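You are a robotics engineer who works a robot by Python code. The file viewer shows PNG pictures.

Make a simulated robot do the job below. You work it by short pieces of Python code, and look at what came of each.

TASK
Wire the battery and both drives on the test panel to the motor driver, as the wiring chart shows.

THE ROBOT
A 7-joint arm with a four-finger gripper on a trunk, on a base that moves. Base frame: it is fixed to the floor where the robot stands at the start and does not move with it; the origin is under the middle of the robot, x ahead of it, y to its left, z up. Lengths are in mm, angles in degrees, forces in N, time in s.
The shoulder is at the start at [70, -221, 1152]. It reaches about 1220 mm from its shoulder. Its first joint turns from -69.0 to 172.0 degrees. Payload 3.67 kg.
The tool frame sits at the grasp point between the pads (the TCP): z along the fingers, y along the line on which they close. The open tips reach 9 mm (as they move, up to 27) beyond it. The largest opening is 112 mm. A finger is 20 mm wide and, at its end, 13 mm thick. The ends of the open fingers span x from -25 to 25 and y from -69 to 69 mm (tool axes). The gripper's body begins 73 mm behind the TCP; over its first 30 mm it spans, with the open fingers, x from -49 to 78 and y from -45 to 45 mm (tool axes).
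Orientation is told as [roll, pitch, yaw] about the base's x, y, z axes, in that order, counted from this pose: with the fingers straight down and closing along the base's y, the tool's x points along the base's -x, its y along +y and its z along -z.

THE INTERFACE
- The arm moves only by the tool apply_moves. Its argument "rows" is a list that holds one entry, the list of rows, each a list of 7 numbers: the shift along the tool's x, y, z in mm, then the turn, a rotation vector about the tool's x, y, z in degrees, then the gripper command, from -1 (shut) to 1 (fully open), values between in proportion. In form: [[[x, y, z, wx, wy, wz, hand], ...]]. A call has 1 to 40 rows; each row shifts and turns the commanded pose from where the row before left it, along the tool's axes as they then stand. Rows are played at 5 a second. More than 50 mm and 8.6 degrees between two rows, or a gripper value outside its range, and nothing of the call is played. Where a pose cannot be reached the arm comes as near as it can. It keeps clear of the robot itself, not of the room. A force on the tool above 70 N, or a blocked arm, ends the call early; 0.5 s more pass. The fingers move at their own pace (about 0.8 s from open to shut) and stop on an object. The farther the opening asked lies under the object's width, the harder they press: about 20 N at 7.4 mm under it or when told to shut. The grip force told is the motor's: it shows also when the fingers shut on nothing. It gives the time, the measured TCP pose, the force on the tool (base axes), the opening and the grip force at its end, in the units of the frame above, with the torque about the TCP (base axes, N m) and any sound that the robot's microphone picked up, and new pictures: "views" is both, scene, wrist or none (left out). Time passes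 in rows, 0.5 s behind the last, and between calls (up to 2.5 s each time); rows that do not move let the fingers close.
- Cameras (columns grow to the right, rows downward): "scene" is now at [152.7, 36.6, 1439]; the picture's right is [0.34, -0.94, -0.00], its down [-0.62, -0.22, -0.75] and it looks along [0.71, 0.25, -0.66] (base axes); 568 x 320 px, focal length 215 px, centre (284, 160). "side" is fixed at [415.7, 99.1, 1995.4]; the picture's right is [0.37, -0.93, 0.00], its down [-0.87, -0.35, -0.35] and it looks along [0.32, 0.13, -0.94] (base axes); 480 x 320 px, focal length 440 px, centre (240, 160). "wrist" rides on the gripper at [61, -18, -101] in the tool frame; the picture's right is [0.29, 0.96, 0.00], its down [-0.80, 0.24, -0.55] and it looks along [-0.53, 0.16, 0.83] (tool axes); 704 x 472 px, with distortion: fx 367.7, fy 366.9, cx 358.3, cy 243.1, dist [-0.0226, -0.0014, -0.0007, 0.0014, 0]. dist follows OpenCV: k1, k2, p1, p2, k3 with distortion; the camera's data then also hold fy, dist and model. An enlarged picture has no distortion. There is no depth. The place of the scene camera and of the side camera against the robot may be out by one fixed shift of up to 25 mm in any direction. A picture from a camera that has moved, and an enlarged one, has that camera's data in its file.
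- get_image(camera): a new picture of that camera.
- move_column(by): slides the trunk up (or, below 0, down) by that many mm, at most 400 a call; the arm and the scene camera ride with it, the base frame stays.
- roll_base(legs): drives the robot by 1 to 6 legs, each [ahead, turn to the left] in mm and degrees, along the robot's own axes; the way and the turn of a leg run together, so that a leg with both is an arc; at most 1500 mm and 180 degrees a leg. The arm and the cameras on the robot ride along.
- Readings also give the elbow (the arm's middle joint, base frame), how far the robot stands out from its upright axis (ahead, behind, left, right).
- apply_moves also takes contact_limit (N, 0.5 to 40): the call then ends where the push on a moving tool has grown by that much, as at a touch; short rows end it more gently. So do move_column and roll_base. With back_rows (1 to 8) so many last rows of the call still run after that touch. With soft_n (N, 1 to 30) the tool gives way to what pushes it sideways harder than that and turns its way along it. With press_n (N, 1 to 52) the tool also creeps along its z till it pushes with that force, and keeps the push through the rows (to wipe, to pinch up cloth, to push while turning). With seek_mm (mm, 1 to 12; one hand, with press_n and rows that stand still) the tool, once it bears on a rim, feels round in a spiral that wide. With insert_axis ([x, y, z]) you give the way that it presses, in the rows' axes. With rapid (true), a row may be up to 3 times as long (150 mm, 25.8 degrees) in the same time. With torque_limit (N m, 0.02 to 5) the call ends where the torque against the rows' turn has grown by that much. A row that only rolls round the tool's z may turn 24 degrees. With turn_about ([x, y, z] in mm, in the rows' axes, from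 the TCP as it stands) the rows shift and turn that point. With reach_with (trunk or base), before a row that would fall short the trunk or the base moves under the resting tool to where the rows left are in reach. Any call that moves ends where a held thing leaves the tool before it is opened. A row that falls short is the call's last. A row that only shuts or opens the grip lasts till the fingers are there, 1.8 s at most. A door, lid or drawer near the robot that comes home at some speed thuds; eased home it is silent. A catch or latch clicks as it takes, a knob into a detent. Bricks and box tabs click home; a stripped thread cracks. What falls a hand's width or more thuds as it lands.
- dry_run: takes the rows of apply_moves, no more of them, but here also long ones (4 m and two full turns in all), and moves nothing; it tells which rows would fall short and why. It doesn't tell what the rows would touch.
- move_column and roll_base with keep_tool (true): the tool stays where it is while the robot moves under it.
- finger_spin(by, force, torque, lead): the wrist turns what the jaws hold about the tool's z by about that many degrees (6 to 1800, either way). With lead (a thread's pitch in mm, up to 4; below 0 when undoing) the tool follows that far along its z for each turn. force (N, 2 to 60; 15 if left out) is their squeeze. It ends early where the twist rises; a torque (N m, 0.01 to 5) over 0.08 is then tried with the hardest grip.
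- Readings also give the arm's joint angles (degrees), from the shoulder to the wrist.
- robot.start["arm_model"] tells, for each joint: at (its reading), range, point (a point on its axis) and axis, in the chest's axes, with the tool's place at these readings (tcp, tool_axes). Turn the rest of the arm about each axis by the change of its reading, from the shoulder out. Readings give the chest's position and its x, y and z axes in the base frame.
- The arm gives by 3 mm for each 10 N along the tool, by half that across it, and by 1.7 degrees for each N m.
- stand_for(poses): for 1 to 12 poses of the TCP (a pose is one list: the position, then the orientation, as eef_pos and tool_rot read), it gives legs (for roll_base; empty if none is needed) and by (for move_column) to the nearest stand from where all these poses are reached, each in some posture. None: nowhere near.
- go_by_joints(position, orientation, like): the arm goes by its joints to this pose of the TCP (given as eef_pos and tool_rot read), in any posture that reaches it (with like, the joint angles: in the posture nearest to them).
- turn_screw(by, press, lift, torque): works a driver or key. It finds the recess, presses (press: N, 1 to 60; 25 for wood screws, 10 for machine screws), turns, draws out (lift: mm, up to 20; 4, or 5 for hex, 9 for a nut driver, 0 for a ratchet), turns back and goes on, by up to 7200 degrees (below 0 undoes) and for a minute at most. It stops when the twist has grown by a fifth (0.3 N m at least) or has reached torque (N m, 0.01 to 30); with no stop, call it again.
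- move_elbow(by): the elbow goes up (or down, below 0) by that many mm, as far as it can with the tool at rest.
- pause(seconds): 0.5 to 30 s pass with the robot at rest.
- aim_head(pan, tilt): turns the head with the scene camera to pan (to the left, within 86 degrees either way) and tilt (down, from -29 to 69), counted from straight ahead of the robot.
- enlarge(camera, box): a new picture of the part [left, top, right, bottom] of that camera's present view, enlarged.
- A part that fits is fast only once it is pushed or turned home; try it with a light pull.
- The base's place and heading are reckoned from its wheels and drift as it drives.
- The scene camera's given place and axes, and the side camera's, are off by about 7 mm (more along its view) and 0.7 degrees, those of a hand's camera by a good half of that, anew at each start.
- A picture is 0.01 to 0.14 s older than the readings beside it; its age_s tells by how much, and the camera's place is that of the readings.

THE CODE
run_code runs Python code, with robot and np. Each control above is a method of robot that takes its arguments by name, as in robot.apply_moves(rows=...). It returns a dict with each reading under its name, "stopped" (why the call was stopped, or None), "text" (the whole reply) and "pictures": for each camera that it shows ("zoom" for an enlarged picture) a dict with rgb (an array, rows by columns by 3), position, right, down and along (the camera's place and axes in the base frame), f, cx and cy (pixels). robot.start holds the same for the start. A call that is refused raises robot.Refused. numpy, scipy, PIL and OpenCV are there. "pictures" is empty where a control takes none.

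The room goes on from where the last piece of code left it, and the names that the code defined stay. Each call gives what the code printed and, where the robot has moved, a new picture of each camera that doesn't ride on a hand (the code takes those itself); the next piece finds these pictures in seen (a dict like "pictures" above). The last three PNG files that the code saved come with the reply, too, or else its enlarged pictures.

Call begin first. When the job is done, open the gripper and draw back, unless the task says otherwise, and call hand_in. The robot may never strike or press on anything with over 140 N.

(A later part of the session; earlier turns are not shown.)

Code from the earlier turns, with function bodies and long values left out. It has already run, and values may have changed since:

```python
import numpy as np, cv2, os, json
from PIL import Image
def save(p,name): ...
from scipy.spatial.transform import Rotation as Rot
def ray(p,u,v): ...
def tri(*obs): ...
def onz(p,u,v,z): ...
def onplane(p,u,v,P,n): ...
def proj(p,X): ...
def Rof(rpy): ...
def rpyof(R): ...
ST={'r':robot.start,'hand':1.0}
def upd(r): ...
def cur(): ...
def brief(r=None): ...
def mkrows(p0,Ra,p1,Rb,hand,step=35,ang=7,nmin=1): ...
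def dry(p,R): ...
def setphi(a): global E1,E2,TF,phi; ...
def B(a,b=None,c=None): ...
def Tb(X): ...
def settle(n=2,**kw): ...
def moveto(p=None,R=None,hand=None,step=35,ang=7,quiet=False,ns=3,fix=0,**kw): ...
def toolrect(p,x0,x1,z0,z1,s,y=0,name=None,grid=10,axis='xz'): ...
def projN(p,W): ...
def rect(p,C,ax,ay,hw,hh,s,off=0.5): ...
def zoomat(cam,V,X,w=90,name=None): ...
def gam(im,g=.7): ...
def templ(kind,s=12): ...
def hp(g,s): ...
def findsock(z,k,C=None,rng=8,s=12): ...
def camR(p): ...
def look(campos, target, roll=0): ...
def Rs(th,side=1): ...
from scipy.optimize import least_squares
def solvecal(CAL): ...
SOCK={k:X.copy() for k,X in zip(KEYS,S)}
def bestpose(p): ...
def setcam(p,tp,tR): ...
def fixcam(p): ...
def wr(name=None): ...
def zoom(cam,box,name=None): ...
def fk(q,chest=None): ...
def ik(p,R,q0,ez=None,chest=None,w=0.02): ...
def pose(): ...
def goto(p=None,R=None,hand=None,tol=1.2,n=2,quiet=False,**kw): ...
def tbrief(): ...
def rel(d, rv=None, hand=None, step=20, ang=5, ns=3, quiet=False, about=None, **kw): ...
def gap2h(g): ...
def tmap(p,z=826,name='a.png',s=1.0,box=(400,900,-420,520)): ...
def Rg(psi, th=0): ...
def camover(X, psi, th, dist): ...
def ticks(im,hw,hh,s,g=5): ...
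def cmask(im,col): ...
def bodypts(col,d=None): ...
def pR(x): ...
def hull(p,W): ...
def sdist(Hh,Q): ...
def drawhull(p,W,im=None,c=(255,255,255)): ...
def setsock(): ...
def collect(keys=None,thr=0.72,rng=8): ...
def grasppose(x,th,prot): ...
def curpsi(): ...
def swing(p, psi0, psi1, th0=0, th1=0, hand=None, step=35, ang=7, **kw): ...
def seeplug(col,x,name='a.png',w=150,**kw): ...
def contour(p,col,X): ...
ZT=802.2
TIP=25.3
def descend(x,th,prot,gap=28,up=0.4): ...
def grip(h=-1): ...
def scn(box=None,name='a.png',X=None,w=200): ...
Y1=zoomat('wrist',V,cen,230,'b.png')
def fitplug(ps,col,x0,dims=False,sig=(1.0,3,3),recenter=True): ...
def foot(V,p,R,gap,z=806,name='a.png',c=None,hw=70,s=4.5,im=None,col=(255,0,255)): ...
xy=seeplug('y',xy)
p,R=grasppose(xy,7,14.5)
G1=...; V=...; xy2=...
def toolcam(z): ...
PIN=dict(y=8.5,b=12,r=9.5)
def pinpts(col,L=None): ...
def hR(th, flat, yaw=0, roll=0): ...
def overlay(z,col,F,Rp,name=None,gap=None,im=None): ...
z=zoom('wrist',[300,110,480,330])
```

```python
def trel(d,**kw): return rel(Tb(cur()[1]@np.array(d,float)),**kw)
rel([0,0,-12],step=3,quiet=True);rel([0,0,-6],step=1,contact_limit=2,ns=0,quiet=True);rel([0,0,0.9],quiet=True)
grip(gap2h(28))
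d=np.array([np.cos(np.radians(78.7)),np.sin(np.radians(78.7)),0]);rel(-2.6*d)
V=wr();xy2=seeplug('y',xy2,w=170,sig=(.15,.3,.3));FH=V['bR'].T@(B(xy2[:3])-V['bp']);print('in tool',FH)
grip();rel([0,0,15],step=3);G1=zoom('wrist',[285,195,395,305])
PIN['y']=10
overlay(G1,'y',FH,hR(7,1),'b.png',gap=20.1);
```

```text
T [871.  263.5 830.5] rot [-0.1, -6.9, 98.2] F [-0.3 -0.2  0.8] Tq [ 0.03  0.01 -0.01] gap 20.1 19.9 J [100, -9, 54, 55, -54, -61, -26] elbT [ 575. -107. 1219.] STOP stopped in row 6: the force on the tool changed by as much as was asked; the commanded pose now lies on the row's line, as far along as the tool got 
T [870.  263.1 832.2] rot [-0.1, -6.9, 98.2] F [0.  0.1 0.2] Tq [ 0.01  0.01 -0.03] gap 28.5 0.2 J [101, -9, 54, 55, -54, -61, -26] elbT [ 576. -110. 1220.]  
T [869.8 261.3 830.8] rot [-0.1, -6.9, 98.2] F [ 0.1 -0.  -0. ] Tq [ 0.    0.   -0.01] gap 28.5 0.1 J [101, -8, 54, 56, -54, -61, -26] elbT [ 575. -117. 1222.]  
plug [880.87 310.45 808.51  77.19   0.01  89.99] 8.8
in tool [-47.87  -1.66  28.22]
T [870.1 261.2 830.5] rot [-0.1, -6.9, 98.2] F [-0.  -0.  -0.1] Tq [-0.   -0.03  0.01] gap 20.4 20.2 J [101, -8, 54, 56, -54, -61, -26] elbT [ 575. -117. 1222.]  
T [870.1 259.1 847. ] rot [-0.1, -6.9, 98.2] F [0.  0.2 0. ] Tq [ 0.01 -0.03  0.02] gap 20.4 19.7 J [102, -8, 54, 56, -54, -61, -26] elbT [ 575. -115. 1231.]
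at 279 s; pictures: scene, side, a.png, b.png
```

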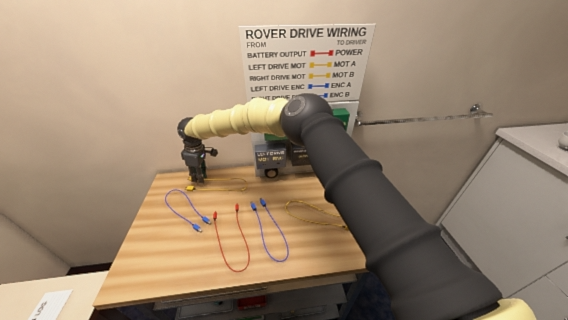

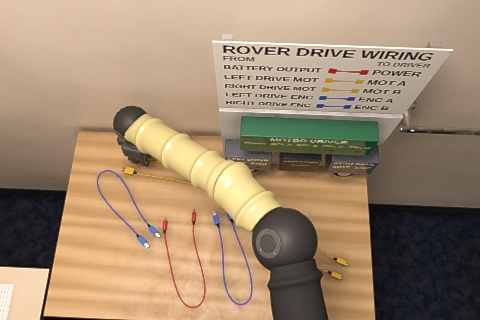

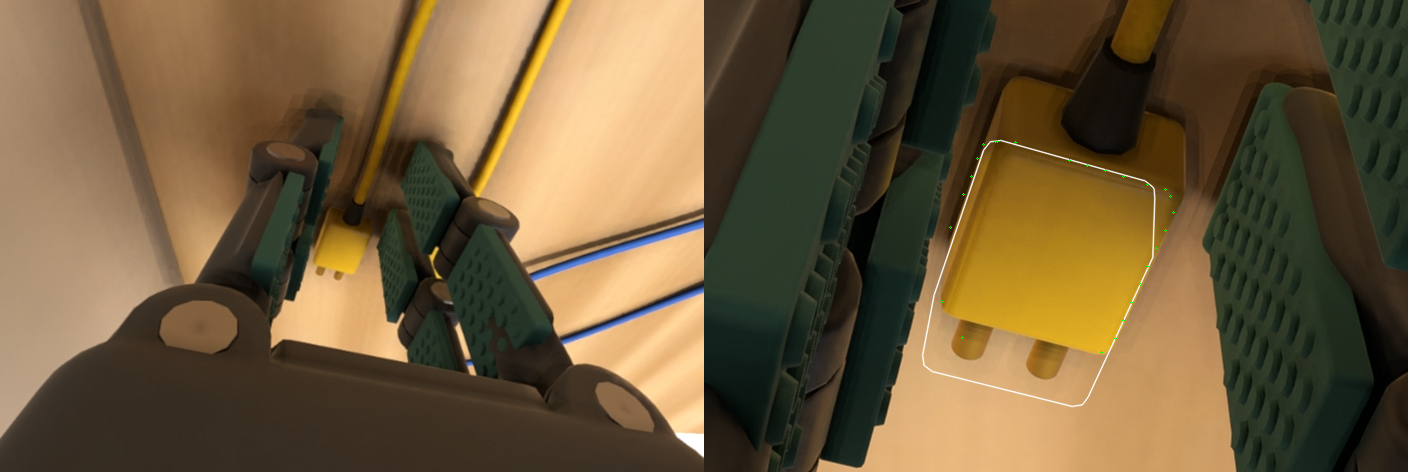

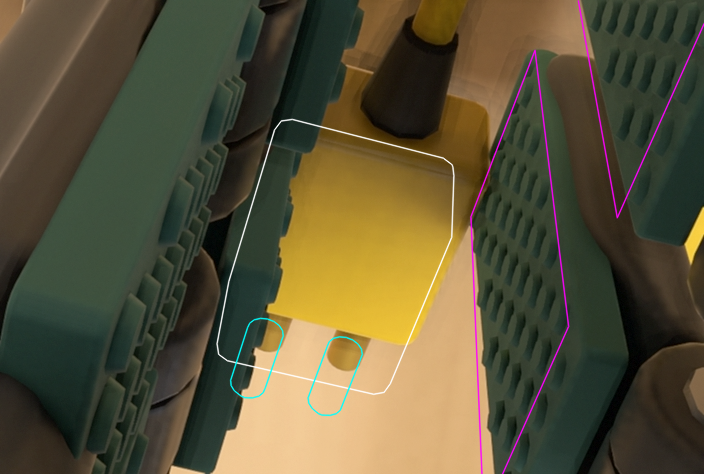

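```python
def cmask(im,col):
    i=cv2.GaussianBlur(im,(0,0),0.8).astype(float);r,g,b=i[...,0],i[...,1],i[...,2]
    if col=='b': m=(b>r*1.02+2)&(b>g*1.08+2)
    elif col=='r': m=(g<0.38*r)&(b>0.55*g)&(r>35)
    else: m=(b<0.29*g+1)&(g>0.5*r)&(r>35)
    return m.astype('u1')
def fithand(z,col,F0,th,flat,free=(3,1,.4,.5,.7,.7),name='a.png',gap=None):
    # params: F (tool frame), lean, yaw, roll ; priors 'free'
    q=toolcam(z);m=cmask(z['rgb'],col);i=cv2.GaussianBlur(z['rgb'],(0,0),1.5).astype(float)
    fing=((i[...,1]>i[...,0]*0.98)&(i[...,1]>i[...,2]*0.95))|(i.max(2)<28)
    sc=q['f']/((F0-q['position'])@q['along'])
    k=int(sc*4.5)|1;mo=cv2.morphologyEx(m,cv2.MORPH_OPEN,cv2.getStructuringElement(cv2.MORPH_ELLIPSE,(k,k)))
    n,lab,st,ce=cv2.connectedComponentsWithStats(mo);j=1+np.argmax(st[1:,4])
    k=int(sc*2.2)|1;mm=cv2.dilate((lab==j).astype('u1'),np.ones((k,k),'u1'))&m
    c=max(cv2.findContours(mm,cv2.RETR_EXTERNAL,cv2.CHAIN_APPROX_NONE)[0],key=len)[:,0]
    fd=cv2.dilate(fing.astype('u1'),np.ones((9,9),'u1'));c=c[fd[c[:,1],c[:,0]]==0].astype(float)+.5;c=c[::max(1,len(c)//200)]
    x0=np.r_[F0,th,0,0];free=np.array(free,float)
    def res(x):
        W=bodypts(col)@hR(x[3],flat,x[4],x[5]).T+x[:3];r=(sdist(hull(q,W),c)+.5)/sc/0.15
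        return np.r_[np.sign(r)*np.sqrt(np.log1p(r*r))*.35,(x-x0)/free]
    s=min((least_squares(res,x0+[dx,0,0,0,0,0]) for dx in(0,-2,2)),key=lambda s:s.cost);x=s.x
    Rp=hR(x[3],flat,x[4],x[5]);im=overlay(z,col,x[:3],Rp,None,gap)
    for p_ in c[::3]: cv2.circle(im,(int(p_[0]),int(p_[1])),1,(0,255,0))
    if name: Image.fromarray(im).save(name)
    print('in hand',x,'cost',round(s.cost,1));return x,Rp
h,RP=fithand(G1,'y',np.array([-38.5,-0.8,25.6]),7,1,gap=20.4)
h2,_=fithand(G1,'y',np.array([-38.5,-0.8,25.6]),7,1,free=(3,2,3,4,2,2),name='b.png',gap=20.4)
```

```text
in hand [-38.27  -1.34  25.65   7.    -0.19   0.17] cost 60.5
in hand [-39.16  -1.09  26.81   6.98  -0.31   0.37] cost 60.2
at 279 s; pictures: a.png, b.png
```

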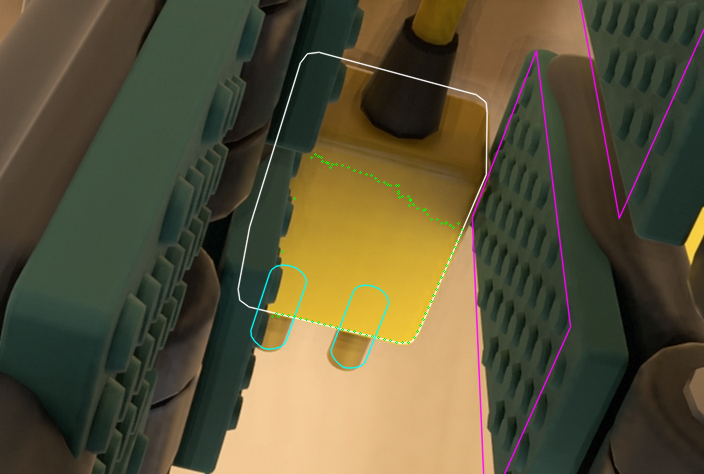

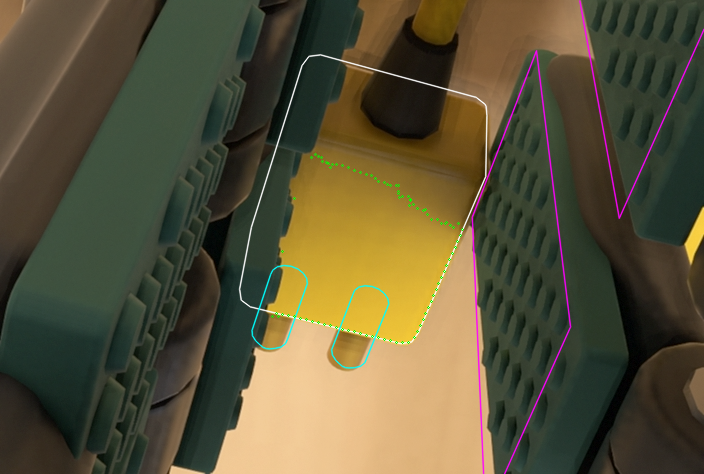

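```python
def cmask(im,col):
    i8=cv2.GaussianBlur(im,(0,0),0.8);i=i8.astype(float);r,g,b=i[...,0],i[...,1],i[...,2]
    if col=='b': m=(b>r*1.02+2)&(b>g*1.08+2)
    elif col=='r': m=(g<0.38*r)&(b>0.55*g)&(r>35)
    else: m=((b<0.29*g+1)&(g>0.5*r)|((g-b)>0.66*(r-b))&(b<0.5*g)&(r>g))&(r>35)
    return m.astype('u1')
H=dict(col='y',F=h[:3].copy(),th=7,flat=1,gap=20.4,box=[285,195,395,305])
H['Rp']=hR(7,1)
rel([0,0,60],step=8,quiet=True)
swing(B(790,215,935),78,55,7,7,step=8,ang=3)
swing(B(750,90,935),55,20,7,7,step=8,ang=3)
R=Rg(0,7);p=SOCK['LMOT']-50*E1-R@H['F']
swing(p,20,0,7,7,step=8,ang=3)
V=wr('a.png');scn(X=B(780,80,860),w=170,name='b.png')
```

```text
T [790.7 214.1 937. ] rot [0.1, -7.2, 74.5] F [-0.2 -0.2 -0.1] Tq [-0.01  0.03 -0.02] gap 20.4 19.7 J [118, -2, 50, 80, -50, -53, 6] elbT [ 543. -171. 1375.]  
T [749.   90.6 934.7] rot [0.1, -6.9, 39.7] F [-0.5 -0.2 -0.2] Tq [-0.04 -0.01 -0.01] gap 20.4 20.0 J [129, 2, 37, 97, -47, -42, 40] elbT [ 491. -208. 1459.]  
T [735.3 -14.3 930.9] rot [0.0, -7.0, 19.0] F [-0.  -0.4 -0.2] Tq [-0.01 -0.03 -0.03] gap 20.4 19.6 J [135, 5, 28, 105, -45, -36, 54] elbT [ 466. -245. 1499.]
at 292 s; pictures: scene, side, a.png, b.png
```

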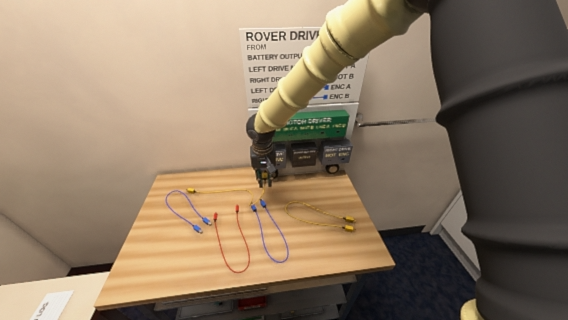

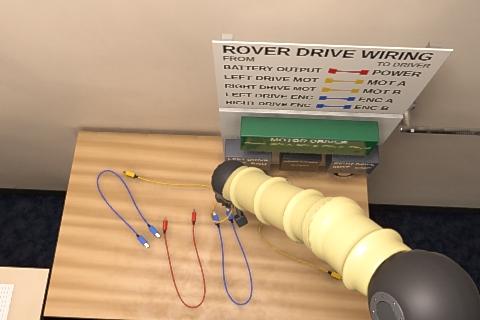

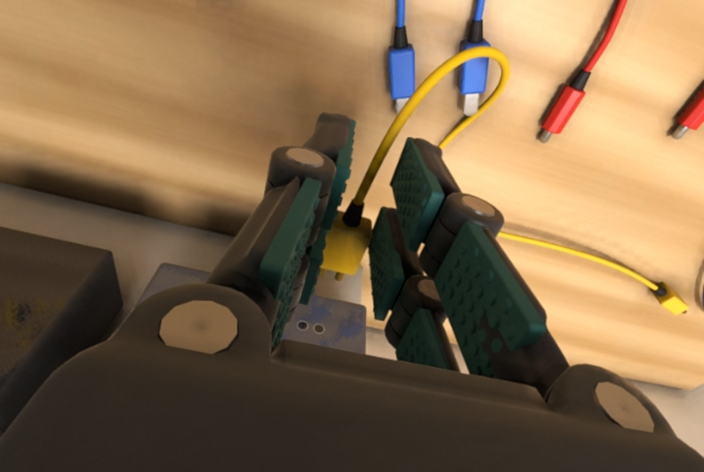

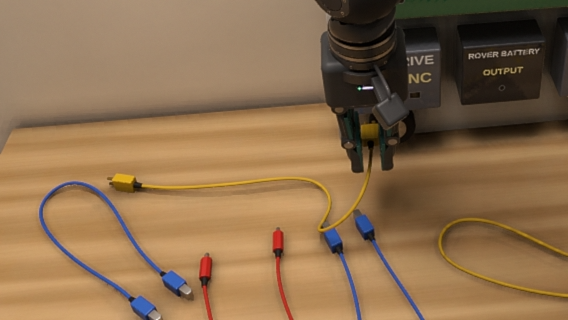

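```python
def measure(k,name='a.png',w=130,show=True):
    V=wr();tp,tR=V['bp'],V['bR'];F=tp+tR@H['F'];a=tR@H['Rp'][:,0];tip=F+a*PIN[H['col']]
    z=zoomat('wrist',V,(SOCK[k]+F)/2,w);X,s_=findsock(z,k,rng=4)
    if X is None: X=SOCK[k];s_=0
    off=Tb(X-tip);Rt=TF.T@tR@H['Rp']
    print(f'{k}: gap {off[0]:.2f} de2 {off[1]:.2f} dz {off[2]:.2f} score {s_:.2f} map {Tb(X-SOCK[k])[1:].round(1)} yaw {np.degrees(Rt[1,0]):.2f} pitch {np.degrees(Rt[2,0]):.2f} roll {np.degrees(Rt[2,2]):.2f}')
    if name:
        im=overlay(z,H['col'],H['F'],H['Rp'])
        Xm=tip+E1*off[0]
        for P in pinpts(H['col']):
            Q=(P[P[:,0]==0]@(tR@H['Rp']).T)+Xm;drawhull(z,Q,im,(255,0,255))
        Image.fromarray(im).save(name)
    return off,s_
o,s_=measure('LMOT')
rel([20,o[1],o[2]],rv=[0,0,0.4],step=4,contact_limit=3);o,s_=measure('LMOT','b.png')
rel([o[0]-9,o[1],o[2]],step=3,contact_limit=3);o,s_=measure('LMOT','c.png')
```

```text
LMOT: gap 39.69 de2 -0.73 dz 1.19 score 0.92 map [-1.1  0.9] yaw -0.52 pitch 0.13 roll 0.01
T [753.6 -15.3 932.4] rot [0.0, -7.1, 19.5] F [-0.2 -0.1 -0.3] Tq [ 0.03 -0.01  0.01] gap 20.4 19.8 J [134, 5, 28, 102, -45, -38, 52] elbT [ 469. -249. 1485.]  
LMOT: gap 20.83 de2 0.60 dz -0.59 score 0.82 map [-0.5  0.9] yaw 0.04 pitch 0.17 roll -0.01
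T [764.8 -16.2 930.2] rot [0.0, -7.1, 19.5] F [ 0.1 -0.2 -0.4] Tq [-0.01  0.    0.02] gap 20.4 19.7 J [133, 5, 28, 100, -44, -38, 51] elbT [ 477. -248. 1480.]  
LMOT: gap 9.55 de2 0.40 dz 1.25 score 0.80 map [-0.7  0.4] yaw 0.01 pitch 0.07 roll -0.02
at 296 s; pictures: scene, side, a.png, b.png, c.png
```

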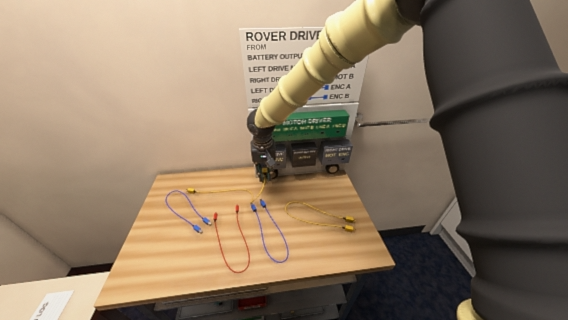

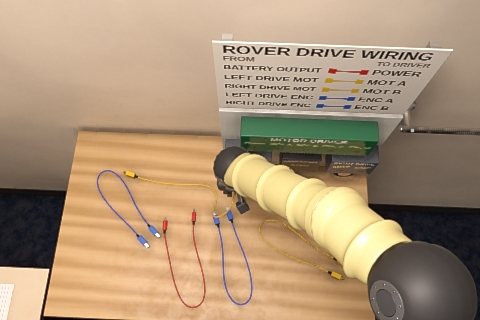

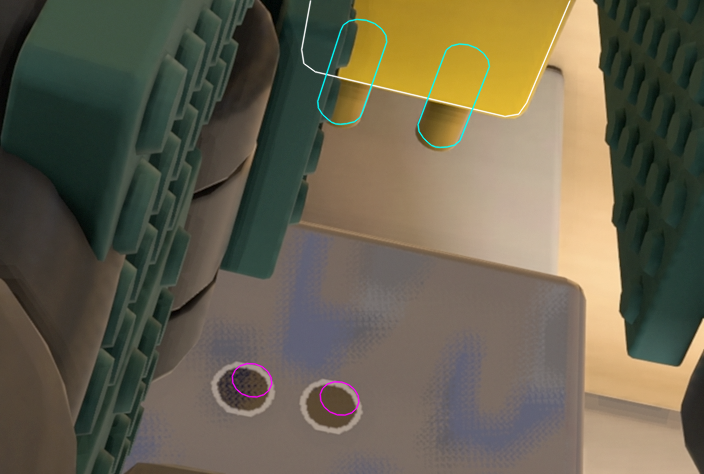

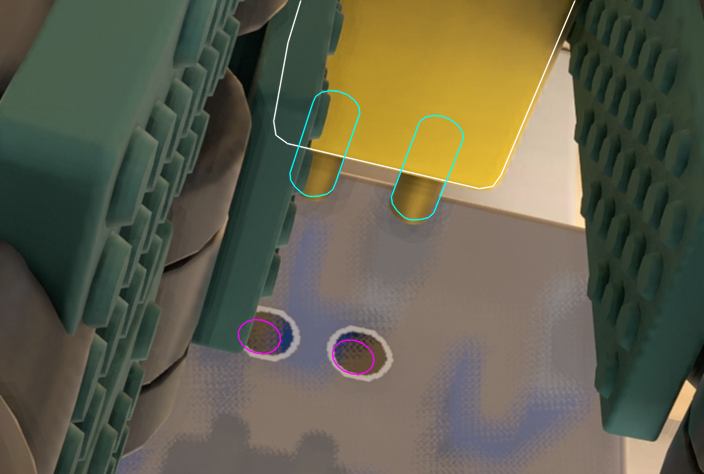

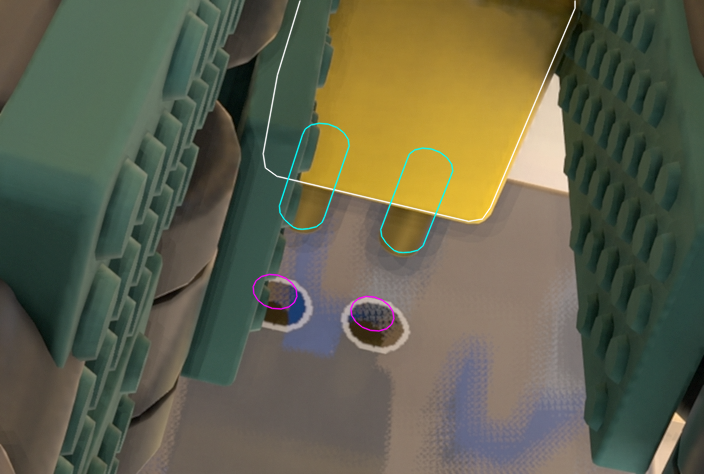

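```python
h,_=fithand(zoom('wrist',H['box']),'y',H['F'],7,1,name=None);H['F']=h[:3].copy()
rel([6.5,0.1,0.8],step=2,contact_limit=3);o,s_=measure('LMOT','a.png',w=100)
r=rel([7,0,0],step=0.7,contact_limit=3,ns=2);o,s_=measure('LMOT','b.png',w=100)
```

```text
in hand [-38.55  -1.07  25.66   6.96   0.26   0.08] cost 49.3
T [772.4 -14.2 932.3] rot [0.0, -7.1, 19.5] F [-1.   0.2 -0.3] Tq [0.   0.03 0.02] gap 20.4 19.8 J [132, 5, 29, 99, -44, -39, 51] elbT [ 477. -250. 1478.]  
LMOT: gap 2.33 de2 -0.17 dz -0.06 score 0.64 map [-0.2  0.7] yaw -0.04 pitch 0.16 roll -0.04
T [772.4 -14.7 932.5] rot [-0.1, -7.0, 19.6] F [-1.3 -0.2 -0.3] Tq [0.02 0.05 0.01] gap 20.4 19.5 J [132, 5, 28, 99, -44, -39, 50] elbT [ 477. -250. 1478.] STOP stopped in row 3: the force on the tool changed by as much as was asked; the commanded pose now lies on the row's line, as far along as the tool got 
LMOT: gap 2.25 de2 0.19 dz -0.24 score 0.65 map [-0.2  0.8] yaw -0.02 pitch 0.13 roll -0.04
at 299 s; pictures: scene, side, a.png, b.png
```

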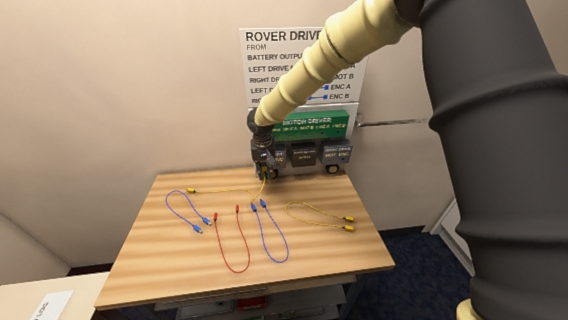

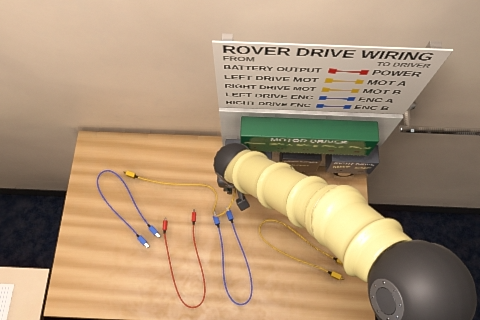

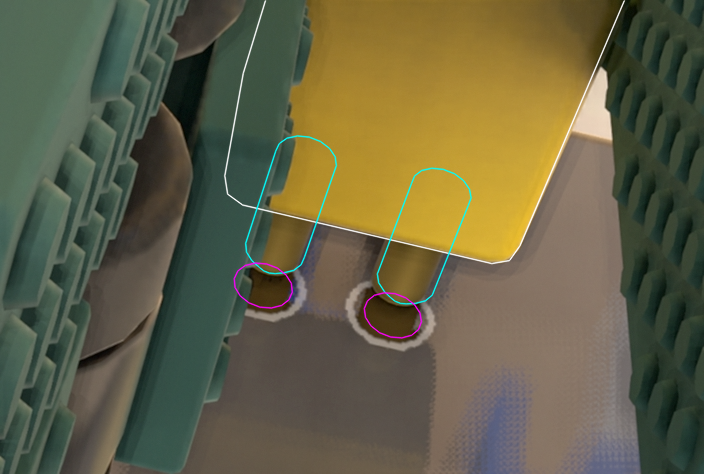

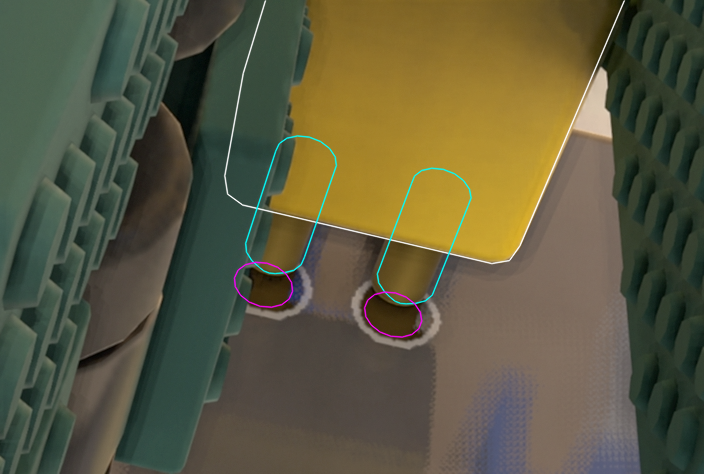

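```python
rel([-1.5,0,0],quiet=True,ns=1);rel([0,0.2,2.0],quiet=True);o,s_=measure('LMOT','a.png',w=100)
r=rel([8,0,0],step=0.7,contact_limit=3,ns=2);o,s_=measure('LMOT','b.png',w=100)
```

```text
LMOT: gap 5.18 de2 0.58 dz -3.03 score 0.65 map [-0.3 -0.4] yaw -0.10 pitch 0.15 roll 0.00
T [772.6 -14.8 933.6] rot [0.1, -6.9, 19.5] F [-0.4  0.1  1.4] Tq [ 0.01 -0.03  0.  ] gap 20.0 19.5 J [132, 5, 29, 99, -44, -40, 50] elbT [ 480. -249. 1479.] STOP stopped in row 7: the force on the tool changed by as much as was asked; the commanded pose now lies on the row's line, as far along as the tool got 
LMOT: gap 1.82 de2 0.18 dz -2.68 score 0.60 map [ 0.1 -0.6] yaw 0.07 pitch -0.10 roll -0.00
at 302 s; pictures: scene, side, a.png, b.png
```

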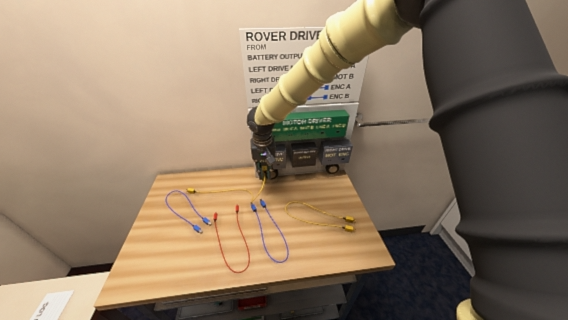

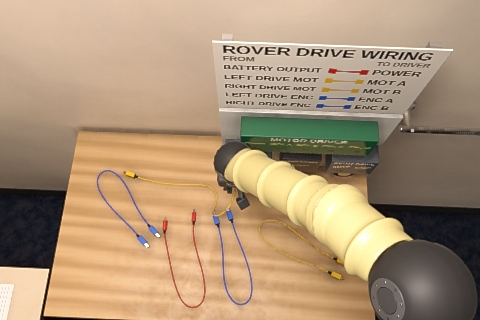

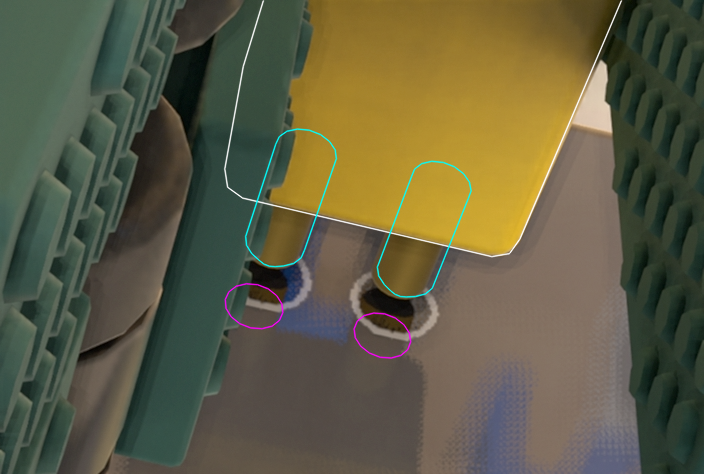

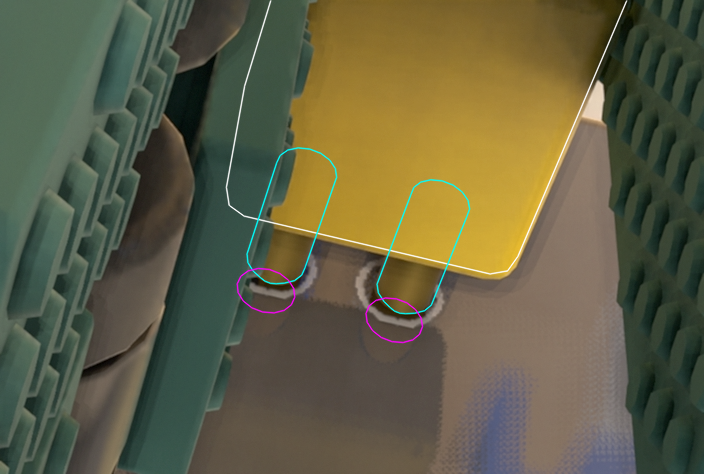

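```python
def F_(): 
    r=ST['r'];return Tb(r.get('mean force') or r['wrist_force'])
def extra(r):
    return [l for l in r['text'].split('\n') if any(w in l.lower() for w in('sound','click','heard','micro','thud','left the','slid'))]
def pushsteps(n,dx=1.0,fmax=12,kz=None):
    for i in range(n):
        f=F_();R=cur()[1];ft=R.T@B([0,f[1],f[2]]);corr=Tb(R@(ft*np.array([.12,.12,.22])));corr[0]=0
        corr=np.clip(corr,-.6,.6)
        r=rel(np.array([dx,0,0])+corr,ns=3,quiet=True);f=F_()
        print(i,'pos',Tb(pose()[0]).round(1),'F',f.round(1),'Tq',Tb(r['ft_torque']),'gap',r['finger_gap'],extra(r))
        if np.linalg.norm(f)>fmax or r['stopped']: break
rel([0,0,0.5]);pushsteps(5,fmax=8);o,s_=measure('LMOT','a.png',w=100)
```

```text
T [772.5 -14.7 933.6] rot [-0.1, -6.9, 19.6] F [-1.  -1.  -1.7] Tq [-0.02  0.16 -0.09] gap 20.0 19.9 J [132, 5, 29, 99, -44, -39, 50] elbT [ 479. -249. 1475.]  
0 pos [772.9 -15.1 933. ] F [-2.7 -0.4 -1.7] Tq [ 0.03  0.18 -0.03] gap 20.0 []
1 pos [772.8 -15.8 933. ] F [-3.6 -0.2 -0.6] Tq [0.02 0.13 0.02] gap 20.0 []
2 pos [774.6 -16.2 933.4] F [-4.6  0.2 -0.2] Tq [0.07 0.13 0.01] gap 20.0 []
3 pos [775.3 -15.6 933.1] F [-6.3 -1.2 -0. ] Tq [-0.    0.14 -0.08] gap 20.0 []
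4 pos [775.9 -16.3 933. ] F [-7.6  0.3 -0.1] Tq [0.01 0.18 0.03] gap 20.0 []
LMOT: gap -1.55 de2 0.13 dz -2.43 score 0.55 map [-1.  -0.4] yaw 0.22 pitch -0.12 roll 0.03
at 307 s; pictures: scene, side, a.png
```

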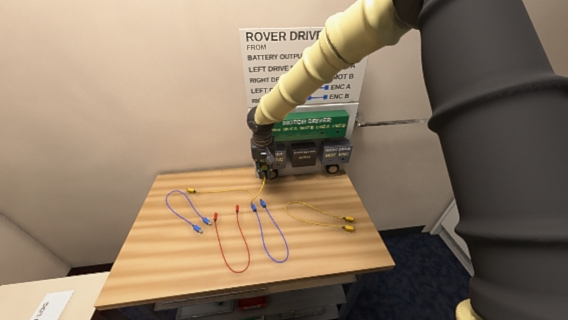

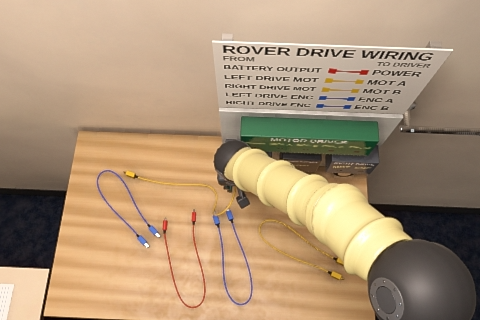

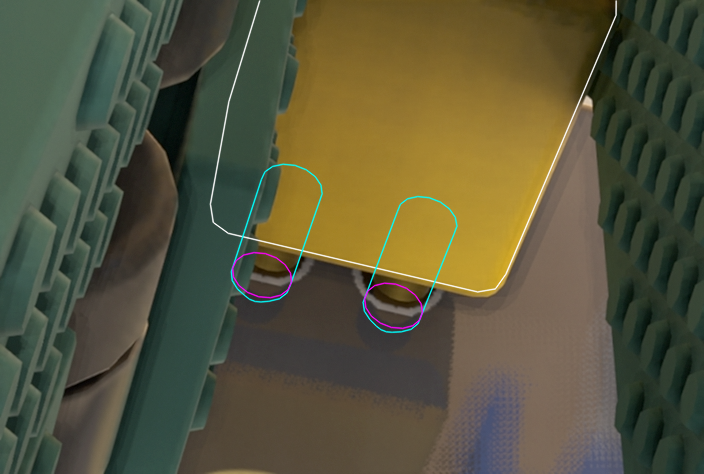

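```python
pushsteps(6,fmax=16);o,s_=measure('LMOT','a.png',w=100)
```

```text
0 pos [776.4 -15.3 933.5] F [-8.9 -1.1  0. ] Tq [ 0.04  0.19 -0.08] gap 20.0 []
1 pos [777.  -16.2 933.1] F [-10.8  -1.2   0.1] Tq [-0.01  0.29 -0.06] gap 20.0 []
2 pos [780.4 -16.6 933.5] F [-8.9  0.3  1.2] Tq [-0.    0.15 -0.04] gap 20.0 []
3 pos [781.  -16.3 933.5] F [-8.6  0.5 -0.9] Tq [0.06 0.23 0.03] gap 20.0 ['heard: snap']
4 pos [781.1 -15.3 933.5] F [-9.4  0.4  1.4] Tq [0.02 0.16 0.02] gap 20.0 []
5 pos [781.6 -14.7 933.5] F [-10.8  -1.3   0.1] Tq [-0.01  0.27 -0.03] gap 20.0 []
LMOT: gap -7.18 de2 1.05 dz -8.16 score 0.14 map [ 1.4 -5.7] yaw 0.09 pitch -0.23 roll 0.01
at 313 s; pictures: scene, side, a.png
```

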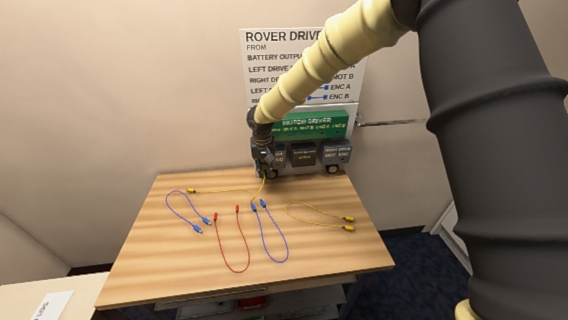

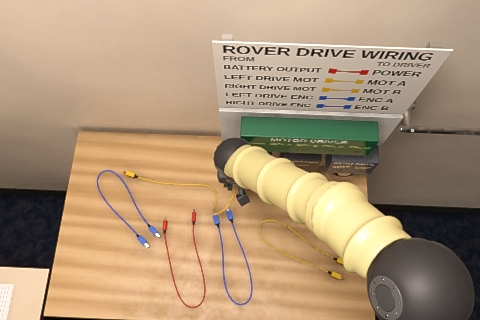

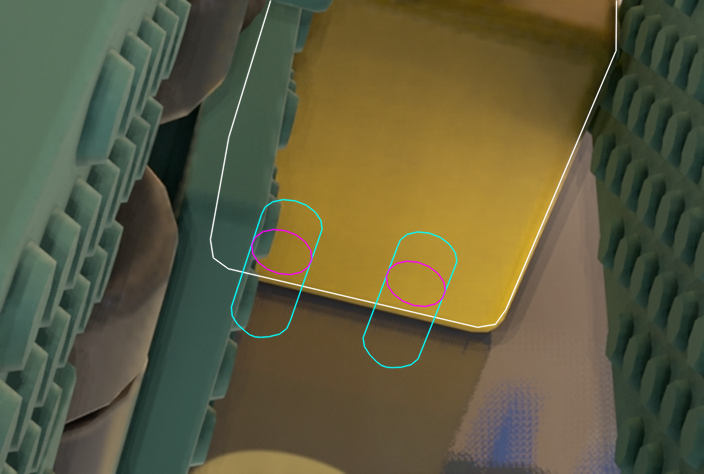

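```python
pushsteps(3,fmax=15)
def relax(n=8,tol=1.0):
    for i in range(n):
        f=F_()
        if np.linalg.norm(f)<tol: break
        R=cur()[1];c=Tb(R@((R.T@B(f))*np.array([.2,.12,.2])));c=np.clip(c,-2,2)
        r=rel(c,quiet=True);print(' relax',Tb(pose()[0]).round(1),F_().round(1),extra(r))
relax()
def pulltest(fm=2.5):
    for i in range(6):
        r=rel([-0.5,0,0],quiet=True);f=F_();print(' pull',Tb(pose()[0]).round(1),f.round(1),extra(r))
        if f[0]>fm: break
pulltest();relax();o,s_=measure('LMOT','a.png',w=130)
```

```text
0 pos [781.2 -15.5 933.2] F [-13.7  -1.8   0.3] Tq [-0.01  0.34 -0.03] gap 20.0 []
1 pos [781.4 -17.1 933.6] F [-15.2  -0.1   0.3] Tq [0.03 0.34 0.01] gap 20.0 []
 relax [781.3 -16.2 933.9] [-8.3 -0.9 -1. ] []
 relax [781.2 -16.3 933.2] [-1.6 -0.2 -0.9] []
 relax [780.8 -16.2 933.5] [-1.8 -1.6  0.1] []
 relax [780.7 -16.3 933.4] [ 1.8 -1.5  0.5] []
 relax [780.8 -16.1 933.8] [-0.6 -2.2  0.8] []
 relax [780.8 -16.3 933.8] [-0.7 -0.7  0.7] []
 relax [780.6 -15.6 933.2] [-0.9 -0.1  0.9] []
 relax [780.1 -16.2 933. ] [ 2.7  1.9 -0.1] []
 pull [780.1 -16.3 933. ] [2.3 1.9 0. ] []
 pull [781.1 -16.5 932.8] [ 3.3  2.8 -1.3] []
 relax [781.  -16.3 933.4] [2.2 1.2 0.6] []
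 relax [781.3 -15.9 933.6] [-0.   2.9  0.7] []
 relax [781.4 -16.1 933.1] [-0.5  2.2 -1.5] []
 relax [781.4 -16.1 933.1] [-1.   1.6 -1.5] []
 relax [781.3 -16.1 933.7] [-1.4  0.8 -0.1] []
 relax [781.3 -16.1 933.7] [-1.   0.9  0.2] []
 relax [781.3 -16.1 933.7] [-1.1  0.8 -0.2] []
 relax [781.3 -16.1 933.7] [ 2.5  1.  -1.8] []
LMOT: gap -7.07 de2 1.18 dz -8.34 score 0.16 map [ 0.1 -5.2] yaw 0.18 pitch 0.26 roll 0.05
at 331 s; pictures: scene, side, a.png
```

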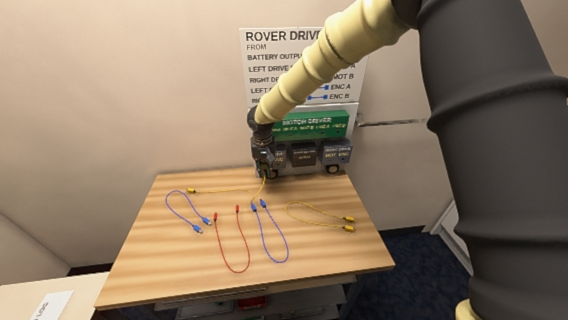

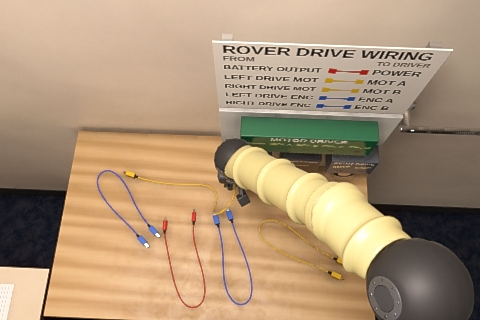

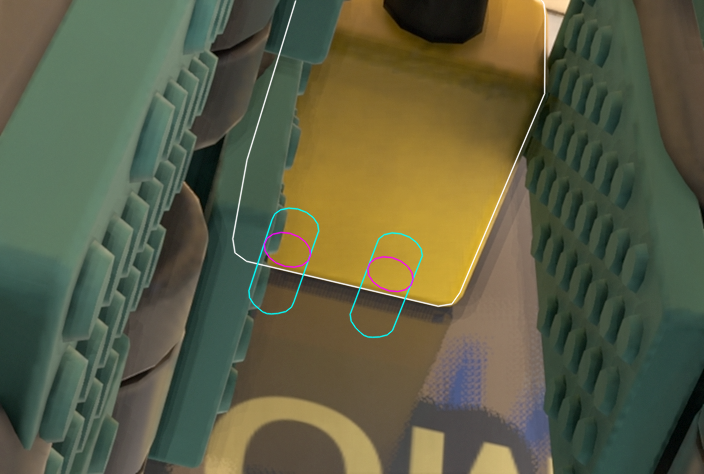

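```python
grip(gap2h(32));trel([4,0,-25],step=3,contact_limit=4);wr('a.png')
rel([-45,0,40],step=8,hand=gap2h(60));V=wr();zoomat('wrist',V,SOCK['LMOT']-15*E1,160,'b.png')
rel([-60,-150,60]);scn(X=B(760,60,850),w=150,name='c.png')
```

```text
T [780.2 -17.5 934.2] rot [0.1, -7.1, 19.8] F [ 0.5 -0.1 -0.2] Tq [-0.01  0.01  0.  ] gap 32.5 0.1 J [132, 5, 28, 98, -43, -39, 49] elbT [ 481. -250. 1474.]  
T [773.8 -16.2 958. ] rot [0.1, -7.3, 19.7] F [-0.3 -0.   0. ] Tq [-0.04  0.01  0.01] gap 32.5 0.1 J [134, 6, 29, 99, -42, -41, 49] elbT [ 465. -251. 1487.]  
T [729.8 -14.5 998.5] rot [0.1, -7.3, 19.7] F [-0.1 -0.6 -0. ] Tq [ 0.01 -0.    0.01] gap 60.6 0.1 J [140, 7, 30, 105, -42, -42, 51] elbT [ 430. -263. 1528.]  
T [ 671.2 -165.1 1060.5] rot [0.1, -7.3, 19.7] F [-0.4 -0.4 -0.2] Tq [0.01 0.02 0.01] gap 60.6 0.0 J [152, 21, 23, 117, -45, -45, 44] elbT [ 332. -395. 1566.]
at 340 s; pictures: scene, side, a.png, b.png, c.png
```

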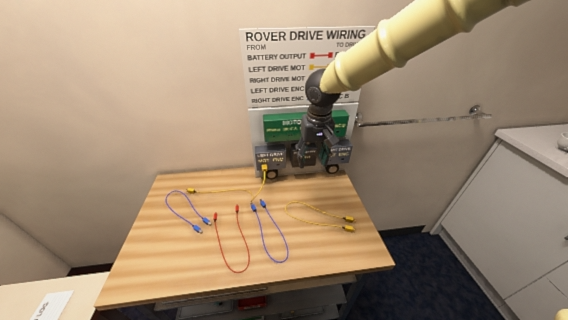

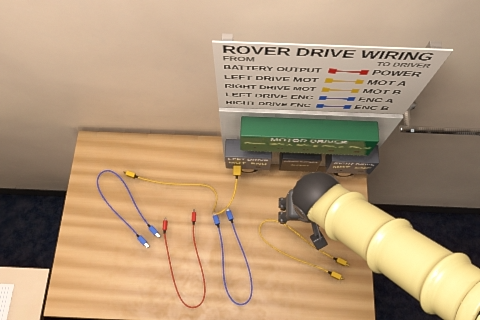

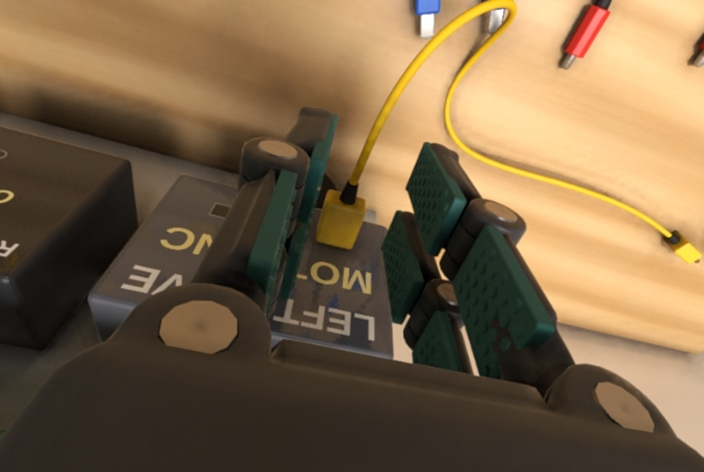

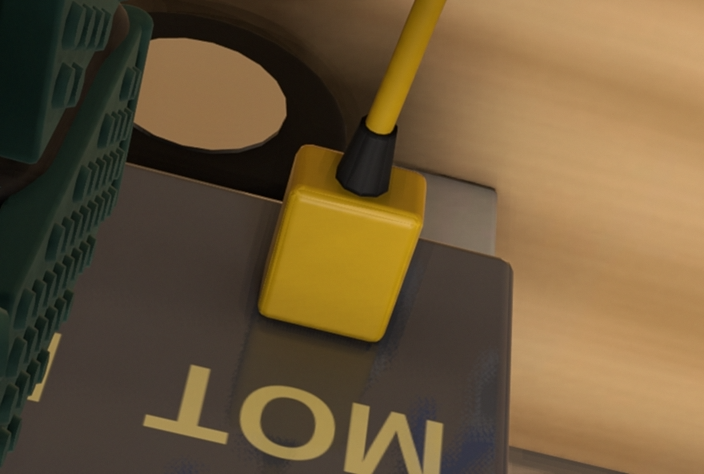

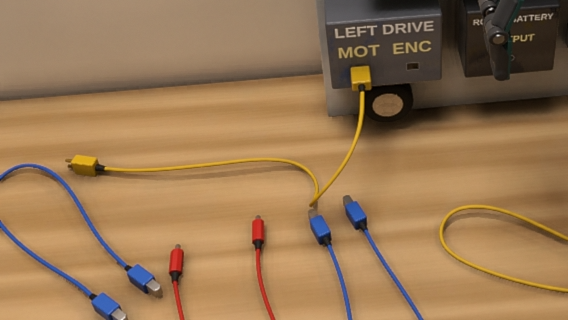

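```python
ZT=800.8;TIP=26.3
DIM=dict(y=[25.8,12.9,19.6],b=[25.8,13,17.4],r=[25.4,11.5,11.5]);PIN=dict(y=10.2,b=12,r=9.5)
def au(th):
    t=np.radians(th);return np.array([-np.cos(t),0,np.sin(t)]),np.array([-np.sin(t),0,-np.cos(t)])
def Fnom(col,th,flat,prot,up=0.5,y=-0.6):
    a,u=au(th);hh=DIM[col][1 if flat or col=='r' else 2]/2
    return a*(a@[-25,0,TIP]+prot)+u*(u@[25,0,TIP]-up+hh)+[0,y,0]
def protof(F,th): a,u=au(th);return a@(F-[-25,0,TIP])
def boxclear(F,th): a,u=au(th);return a@(F-[-49,0,-85.5])
def fithand(z,col,F0,th,flat,free=(3,1,.25,.3,.7,.7),name='a.png',gap=None):
    q=toolcam(z);m=cmask(z['rgb'],col);i=cv2.GaussianBlur(z['rgb'],(0,0),1.5).astype(float)
    fing=((i[...,1]>i[...,0]*0.98)&(i[...,1]>i[...,2]*0.95))|(i.max(2)<22)
    sc=q['f']/((F0-q['position'])@q['along']);a,u=au(th)
    k=int(sc*4.5)|1;mo=cv2.morphologyEx(m,cv2.MORPH_OPEN,cv2.getStructuringElement(cv2.MORPH_ELLIPSE,(k,k)))
    n,lab,st,ce=cv2.connectedComponentsWithStats(mo);j=1+np.argmin(np.linalg.norm(ce[1:]-proj(q,F0-a*12),axis=1))
    k=int(sc*2.2)|1;mm=cv2.dilate((lab==j).astype('u1'),np.ones((k,k),'u1'))&m
    c=max(cv2.findContours(mm,cv2.RETR_EXTERNAL,cv2.CHAIN_APPROX_NONE)[0],key=len)[:,0]
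    fd=cv2.dilate(fing.astype('u1'),np.ones((9,9),'u1'));c=c[fd[c[:,1],c[:,0]]==0].astype(float)+.5;c=c[::max(1,len(c)//200)]
    free=np.array(free,float);Ff=lambda x:F0+a*x[0]+[0,x[1],0]+u*x[2]
    def res(x):
        W=bodypts(col)@hR(th+x[3],flat,x[4],x[5]).T+Ff(x);r=(sdist(hull(q,W),c)+.5)/sc/0.15
        return np.r_[np.sign(r)*np.sqrt(np.log1p(r*r))*.35,x/free]
    s=min((least_squares(res,np.array([dx,dy,0,0,0,0.])+1e-3) for dx in(0,-2.5,2.5) for dy in(0,-1,1)),key=lambda s:s.cost);x=s.x
    Rp=hR(th+x[3],flat,x[4],x[5]);F=Ff(x);im=overlay(z,col,F,Rp,None,gap)
    for p_ in c[::3]: cv2.circle(im,(int(p_[0]),int(p_[1])),1,(0,255,0))
    if name: Image.fromarray(im).save(name)
    print('in hand',F,'d',x,'prot %.1f box %.1f cost %.1f'%(protof(F,th),boxclear(F,th),s.cost));return F,Rp
HB=[280,180,410,310]
xb=np.array([728,6,809.5,20,0,0])
p,R=grasppose(xb,7.5,13.5)
goto(p+[0,0,80]+B(-15,0,0),R,hand=gap2h(50),n=0,contact_limit=5)
xb=seeplug('b',xb);V=wr()
p,R=grasppose(xb,7.5,13.5);foot(V,p,R,24,name='b.png');
```

```text
T [671.5  -6.5 909.5] rot [-0.2, -6.9, 39.4] F [0.3 0.2 0. ] Tq [-0.02 -0.    0.  ] gap 50.4 0.0 J [136, 6, 30, 113, -52, -31, 44] elbT [ 460. -254. 1500.]  
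plug [726.78   3.91 810.09  22.21  -0.74  -3.18] 10.9
at 349 s; pictures: scene, side, a.png, b.png
```

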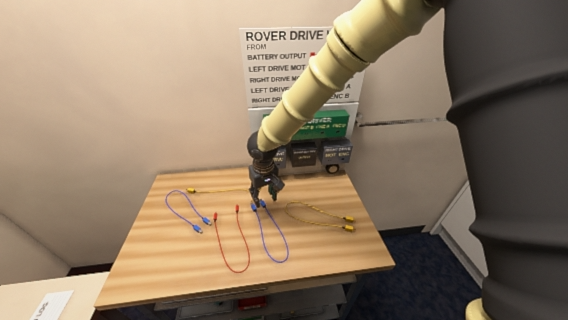

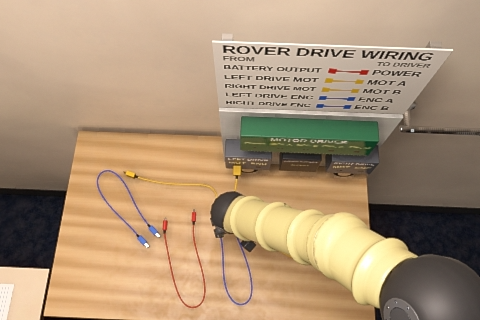

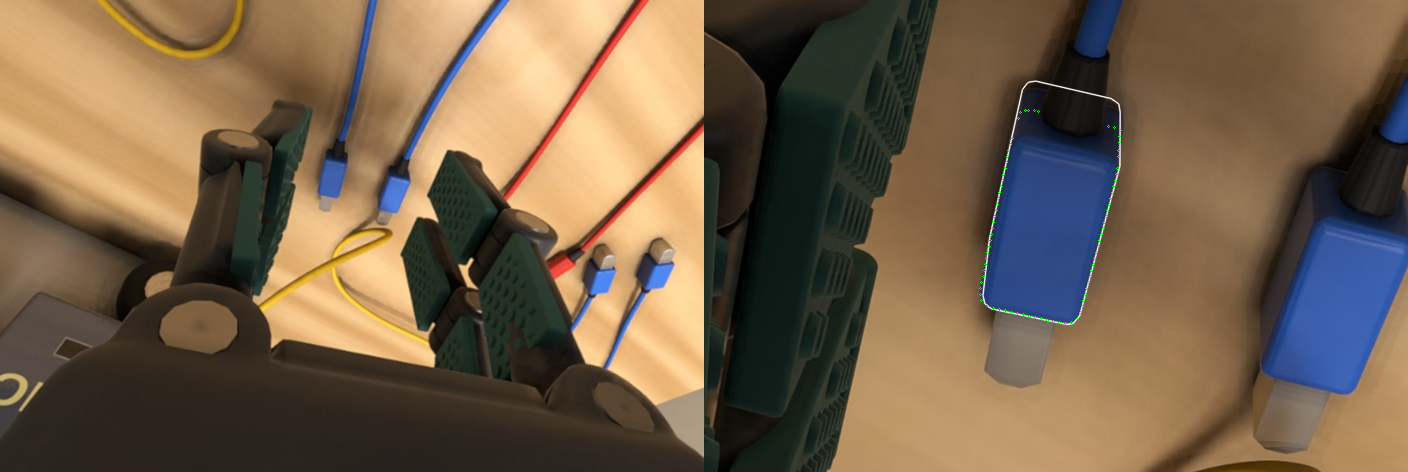

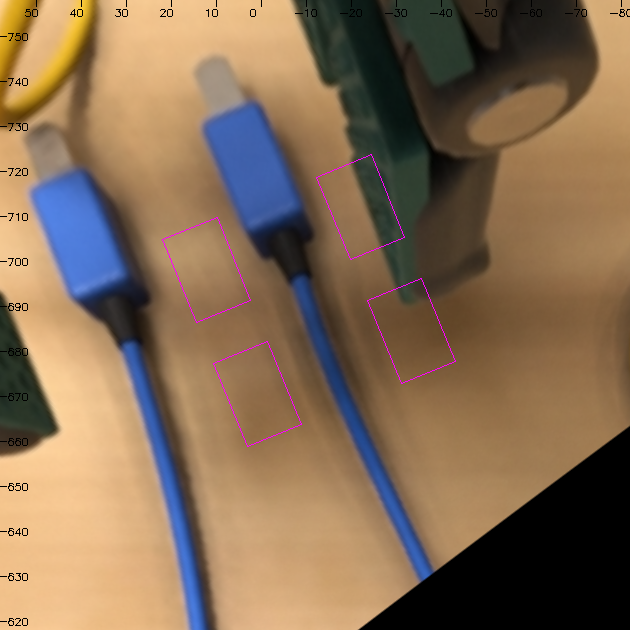

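```python
def takeplug(col,x,th,prot,flat,gap=None,up=0.8):
    wdt=DIM[col][2 if flat else 1];gap=gap or wdt+11
    if not descend(x,th,prot,gap=gap,up=up): return False
    F=Fnom(col,th,flat,prot)
    for i in range(3):
        F,Rp=fithand(zoom('wrist',HB),col,Fnom(col,th,flat,prot),th,flat,free=(3,2,.25,.3,2,1),gap=gap,name='a.png')
        e=protof(F,th)-prot;ey=F[1]+0.6
        if abs(e)<0.6 and abs(ey)<1.2: break
        if abs(e)>6: print('fit doubtful');return False
        a,u=au(th);d=Tb(cur()[1]@(a*e+[0,ey,0]));d[2]=0;rel(d,quiet=True)
    grip();rel([0,0,12],step=3,quiet=True)
    F,Rp=fithand(zoom('wrist',HB),col,Fnom(col,th,flat,protof(F,th)),th,flat,gap=ST['r']['finger_gap'],name='b.png')
    H.clear();H.update(col=col,F=F,th=th,flat=flat,Rp=hR(th,flat));return True
takeplug('b',xb,7.5,13.5,0)
```

```text
T [691.  -12.5 829.6] rot [0.0, -7.3, 41.9] F [-1.2  0.8  1.1] Tq [ 0.01  0.02 -0.02] gap 23.9 0.1 J [129, 3, 26, 110, -57, -24, 44] elbT [ 500. -230. 1454.] STOP stopped in row 7: the force on the tool changed by as much as was asked; the commanded pose now lies on the row's line, as far along as the tool got 
at [ 2.23 -0.6  -0.65] F [-0.38  0.3   0.76]
in hand [-36.12   2.72  26.15] d [-2.5   3.32 -0.07  0.03  1.21  1.17] prot 11.0 box 1.8 cost 31.0
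in hand [-39.84  -0.88  26.63] d [ 1.25 -0.28 -0.07  0.03  0.97  1.77] prot 14.8 box 5.6 cost 29.0
in hand [-39.97  -0.87  26.66] d [ 1.39 -0.27 -0.07  0.03  1.06  1.78] prot 14.9 box 5.7 cost 28.7
T [689.  -11.5 830.8] rot [0.0, -7.5, 41.8] F [-0.2 -0.   0.3] Tq [ 0.04 -0.01 -0.05] gap 13.9 20.0 J [129, 3, 26, 110, -56, -24, 44] elbT [ 497. -226. 1451.]  
in hand [-37.75  -0.24  26.32] d [-2.25  0.36 -0.03 -0.01  0.53 -0.24] prot 12.6 box 3.4 cost 10.2
at 363 s; pictures: scene, side, a.png, b.png
```

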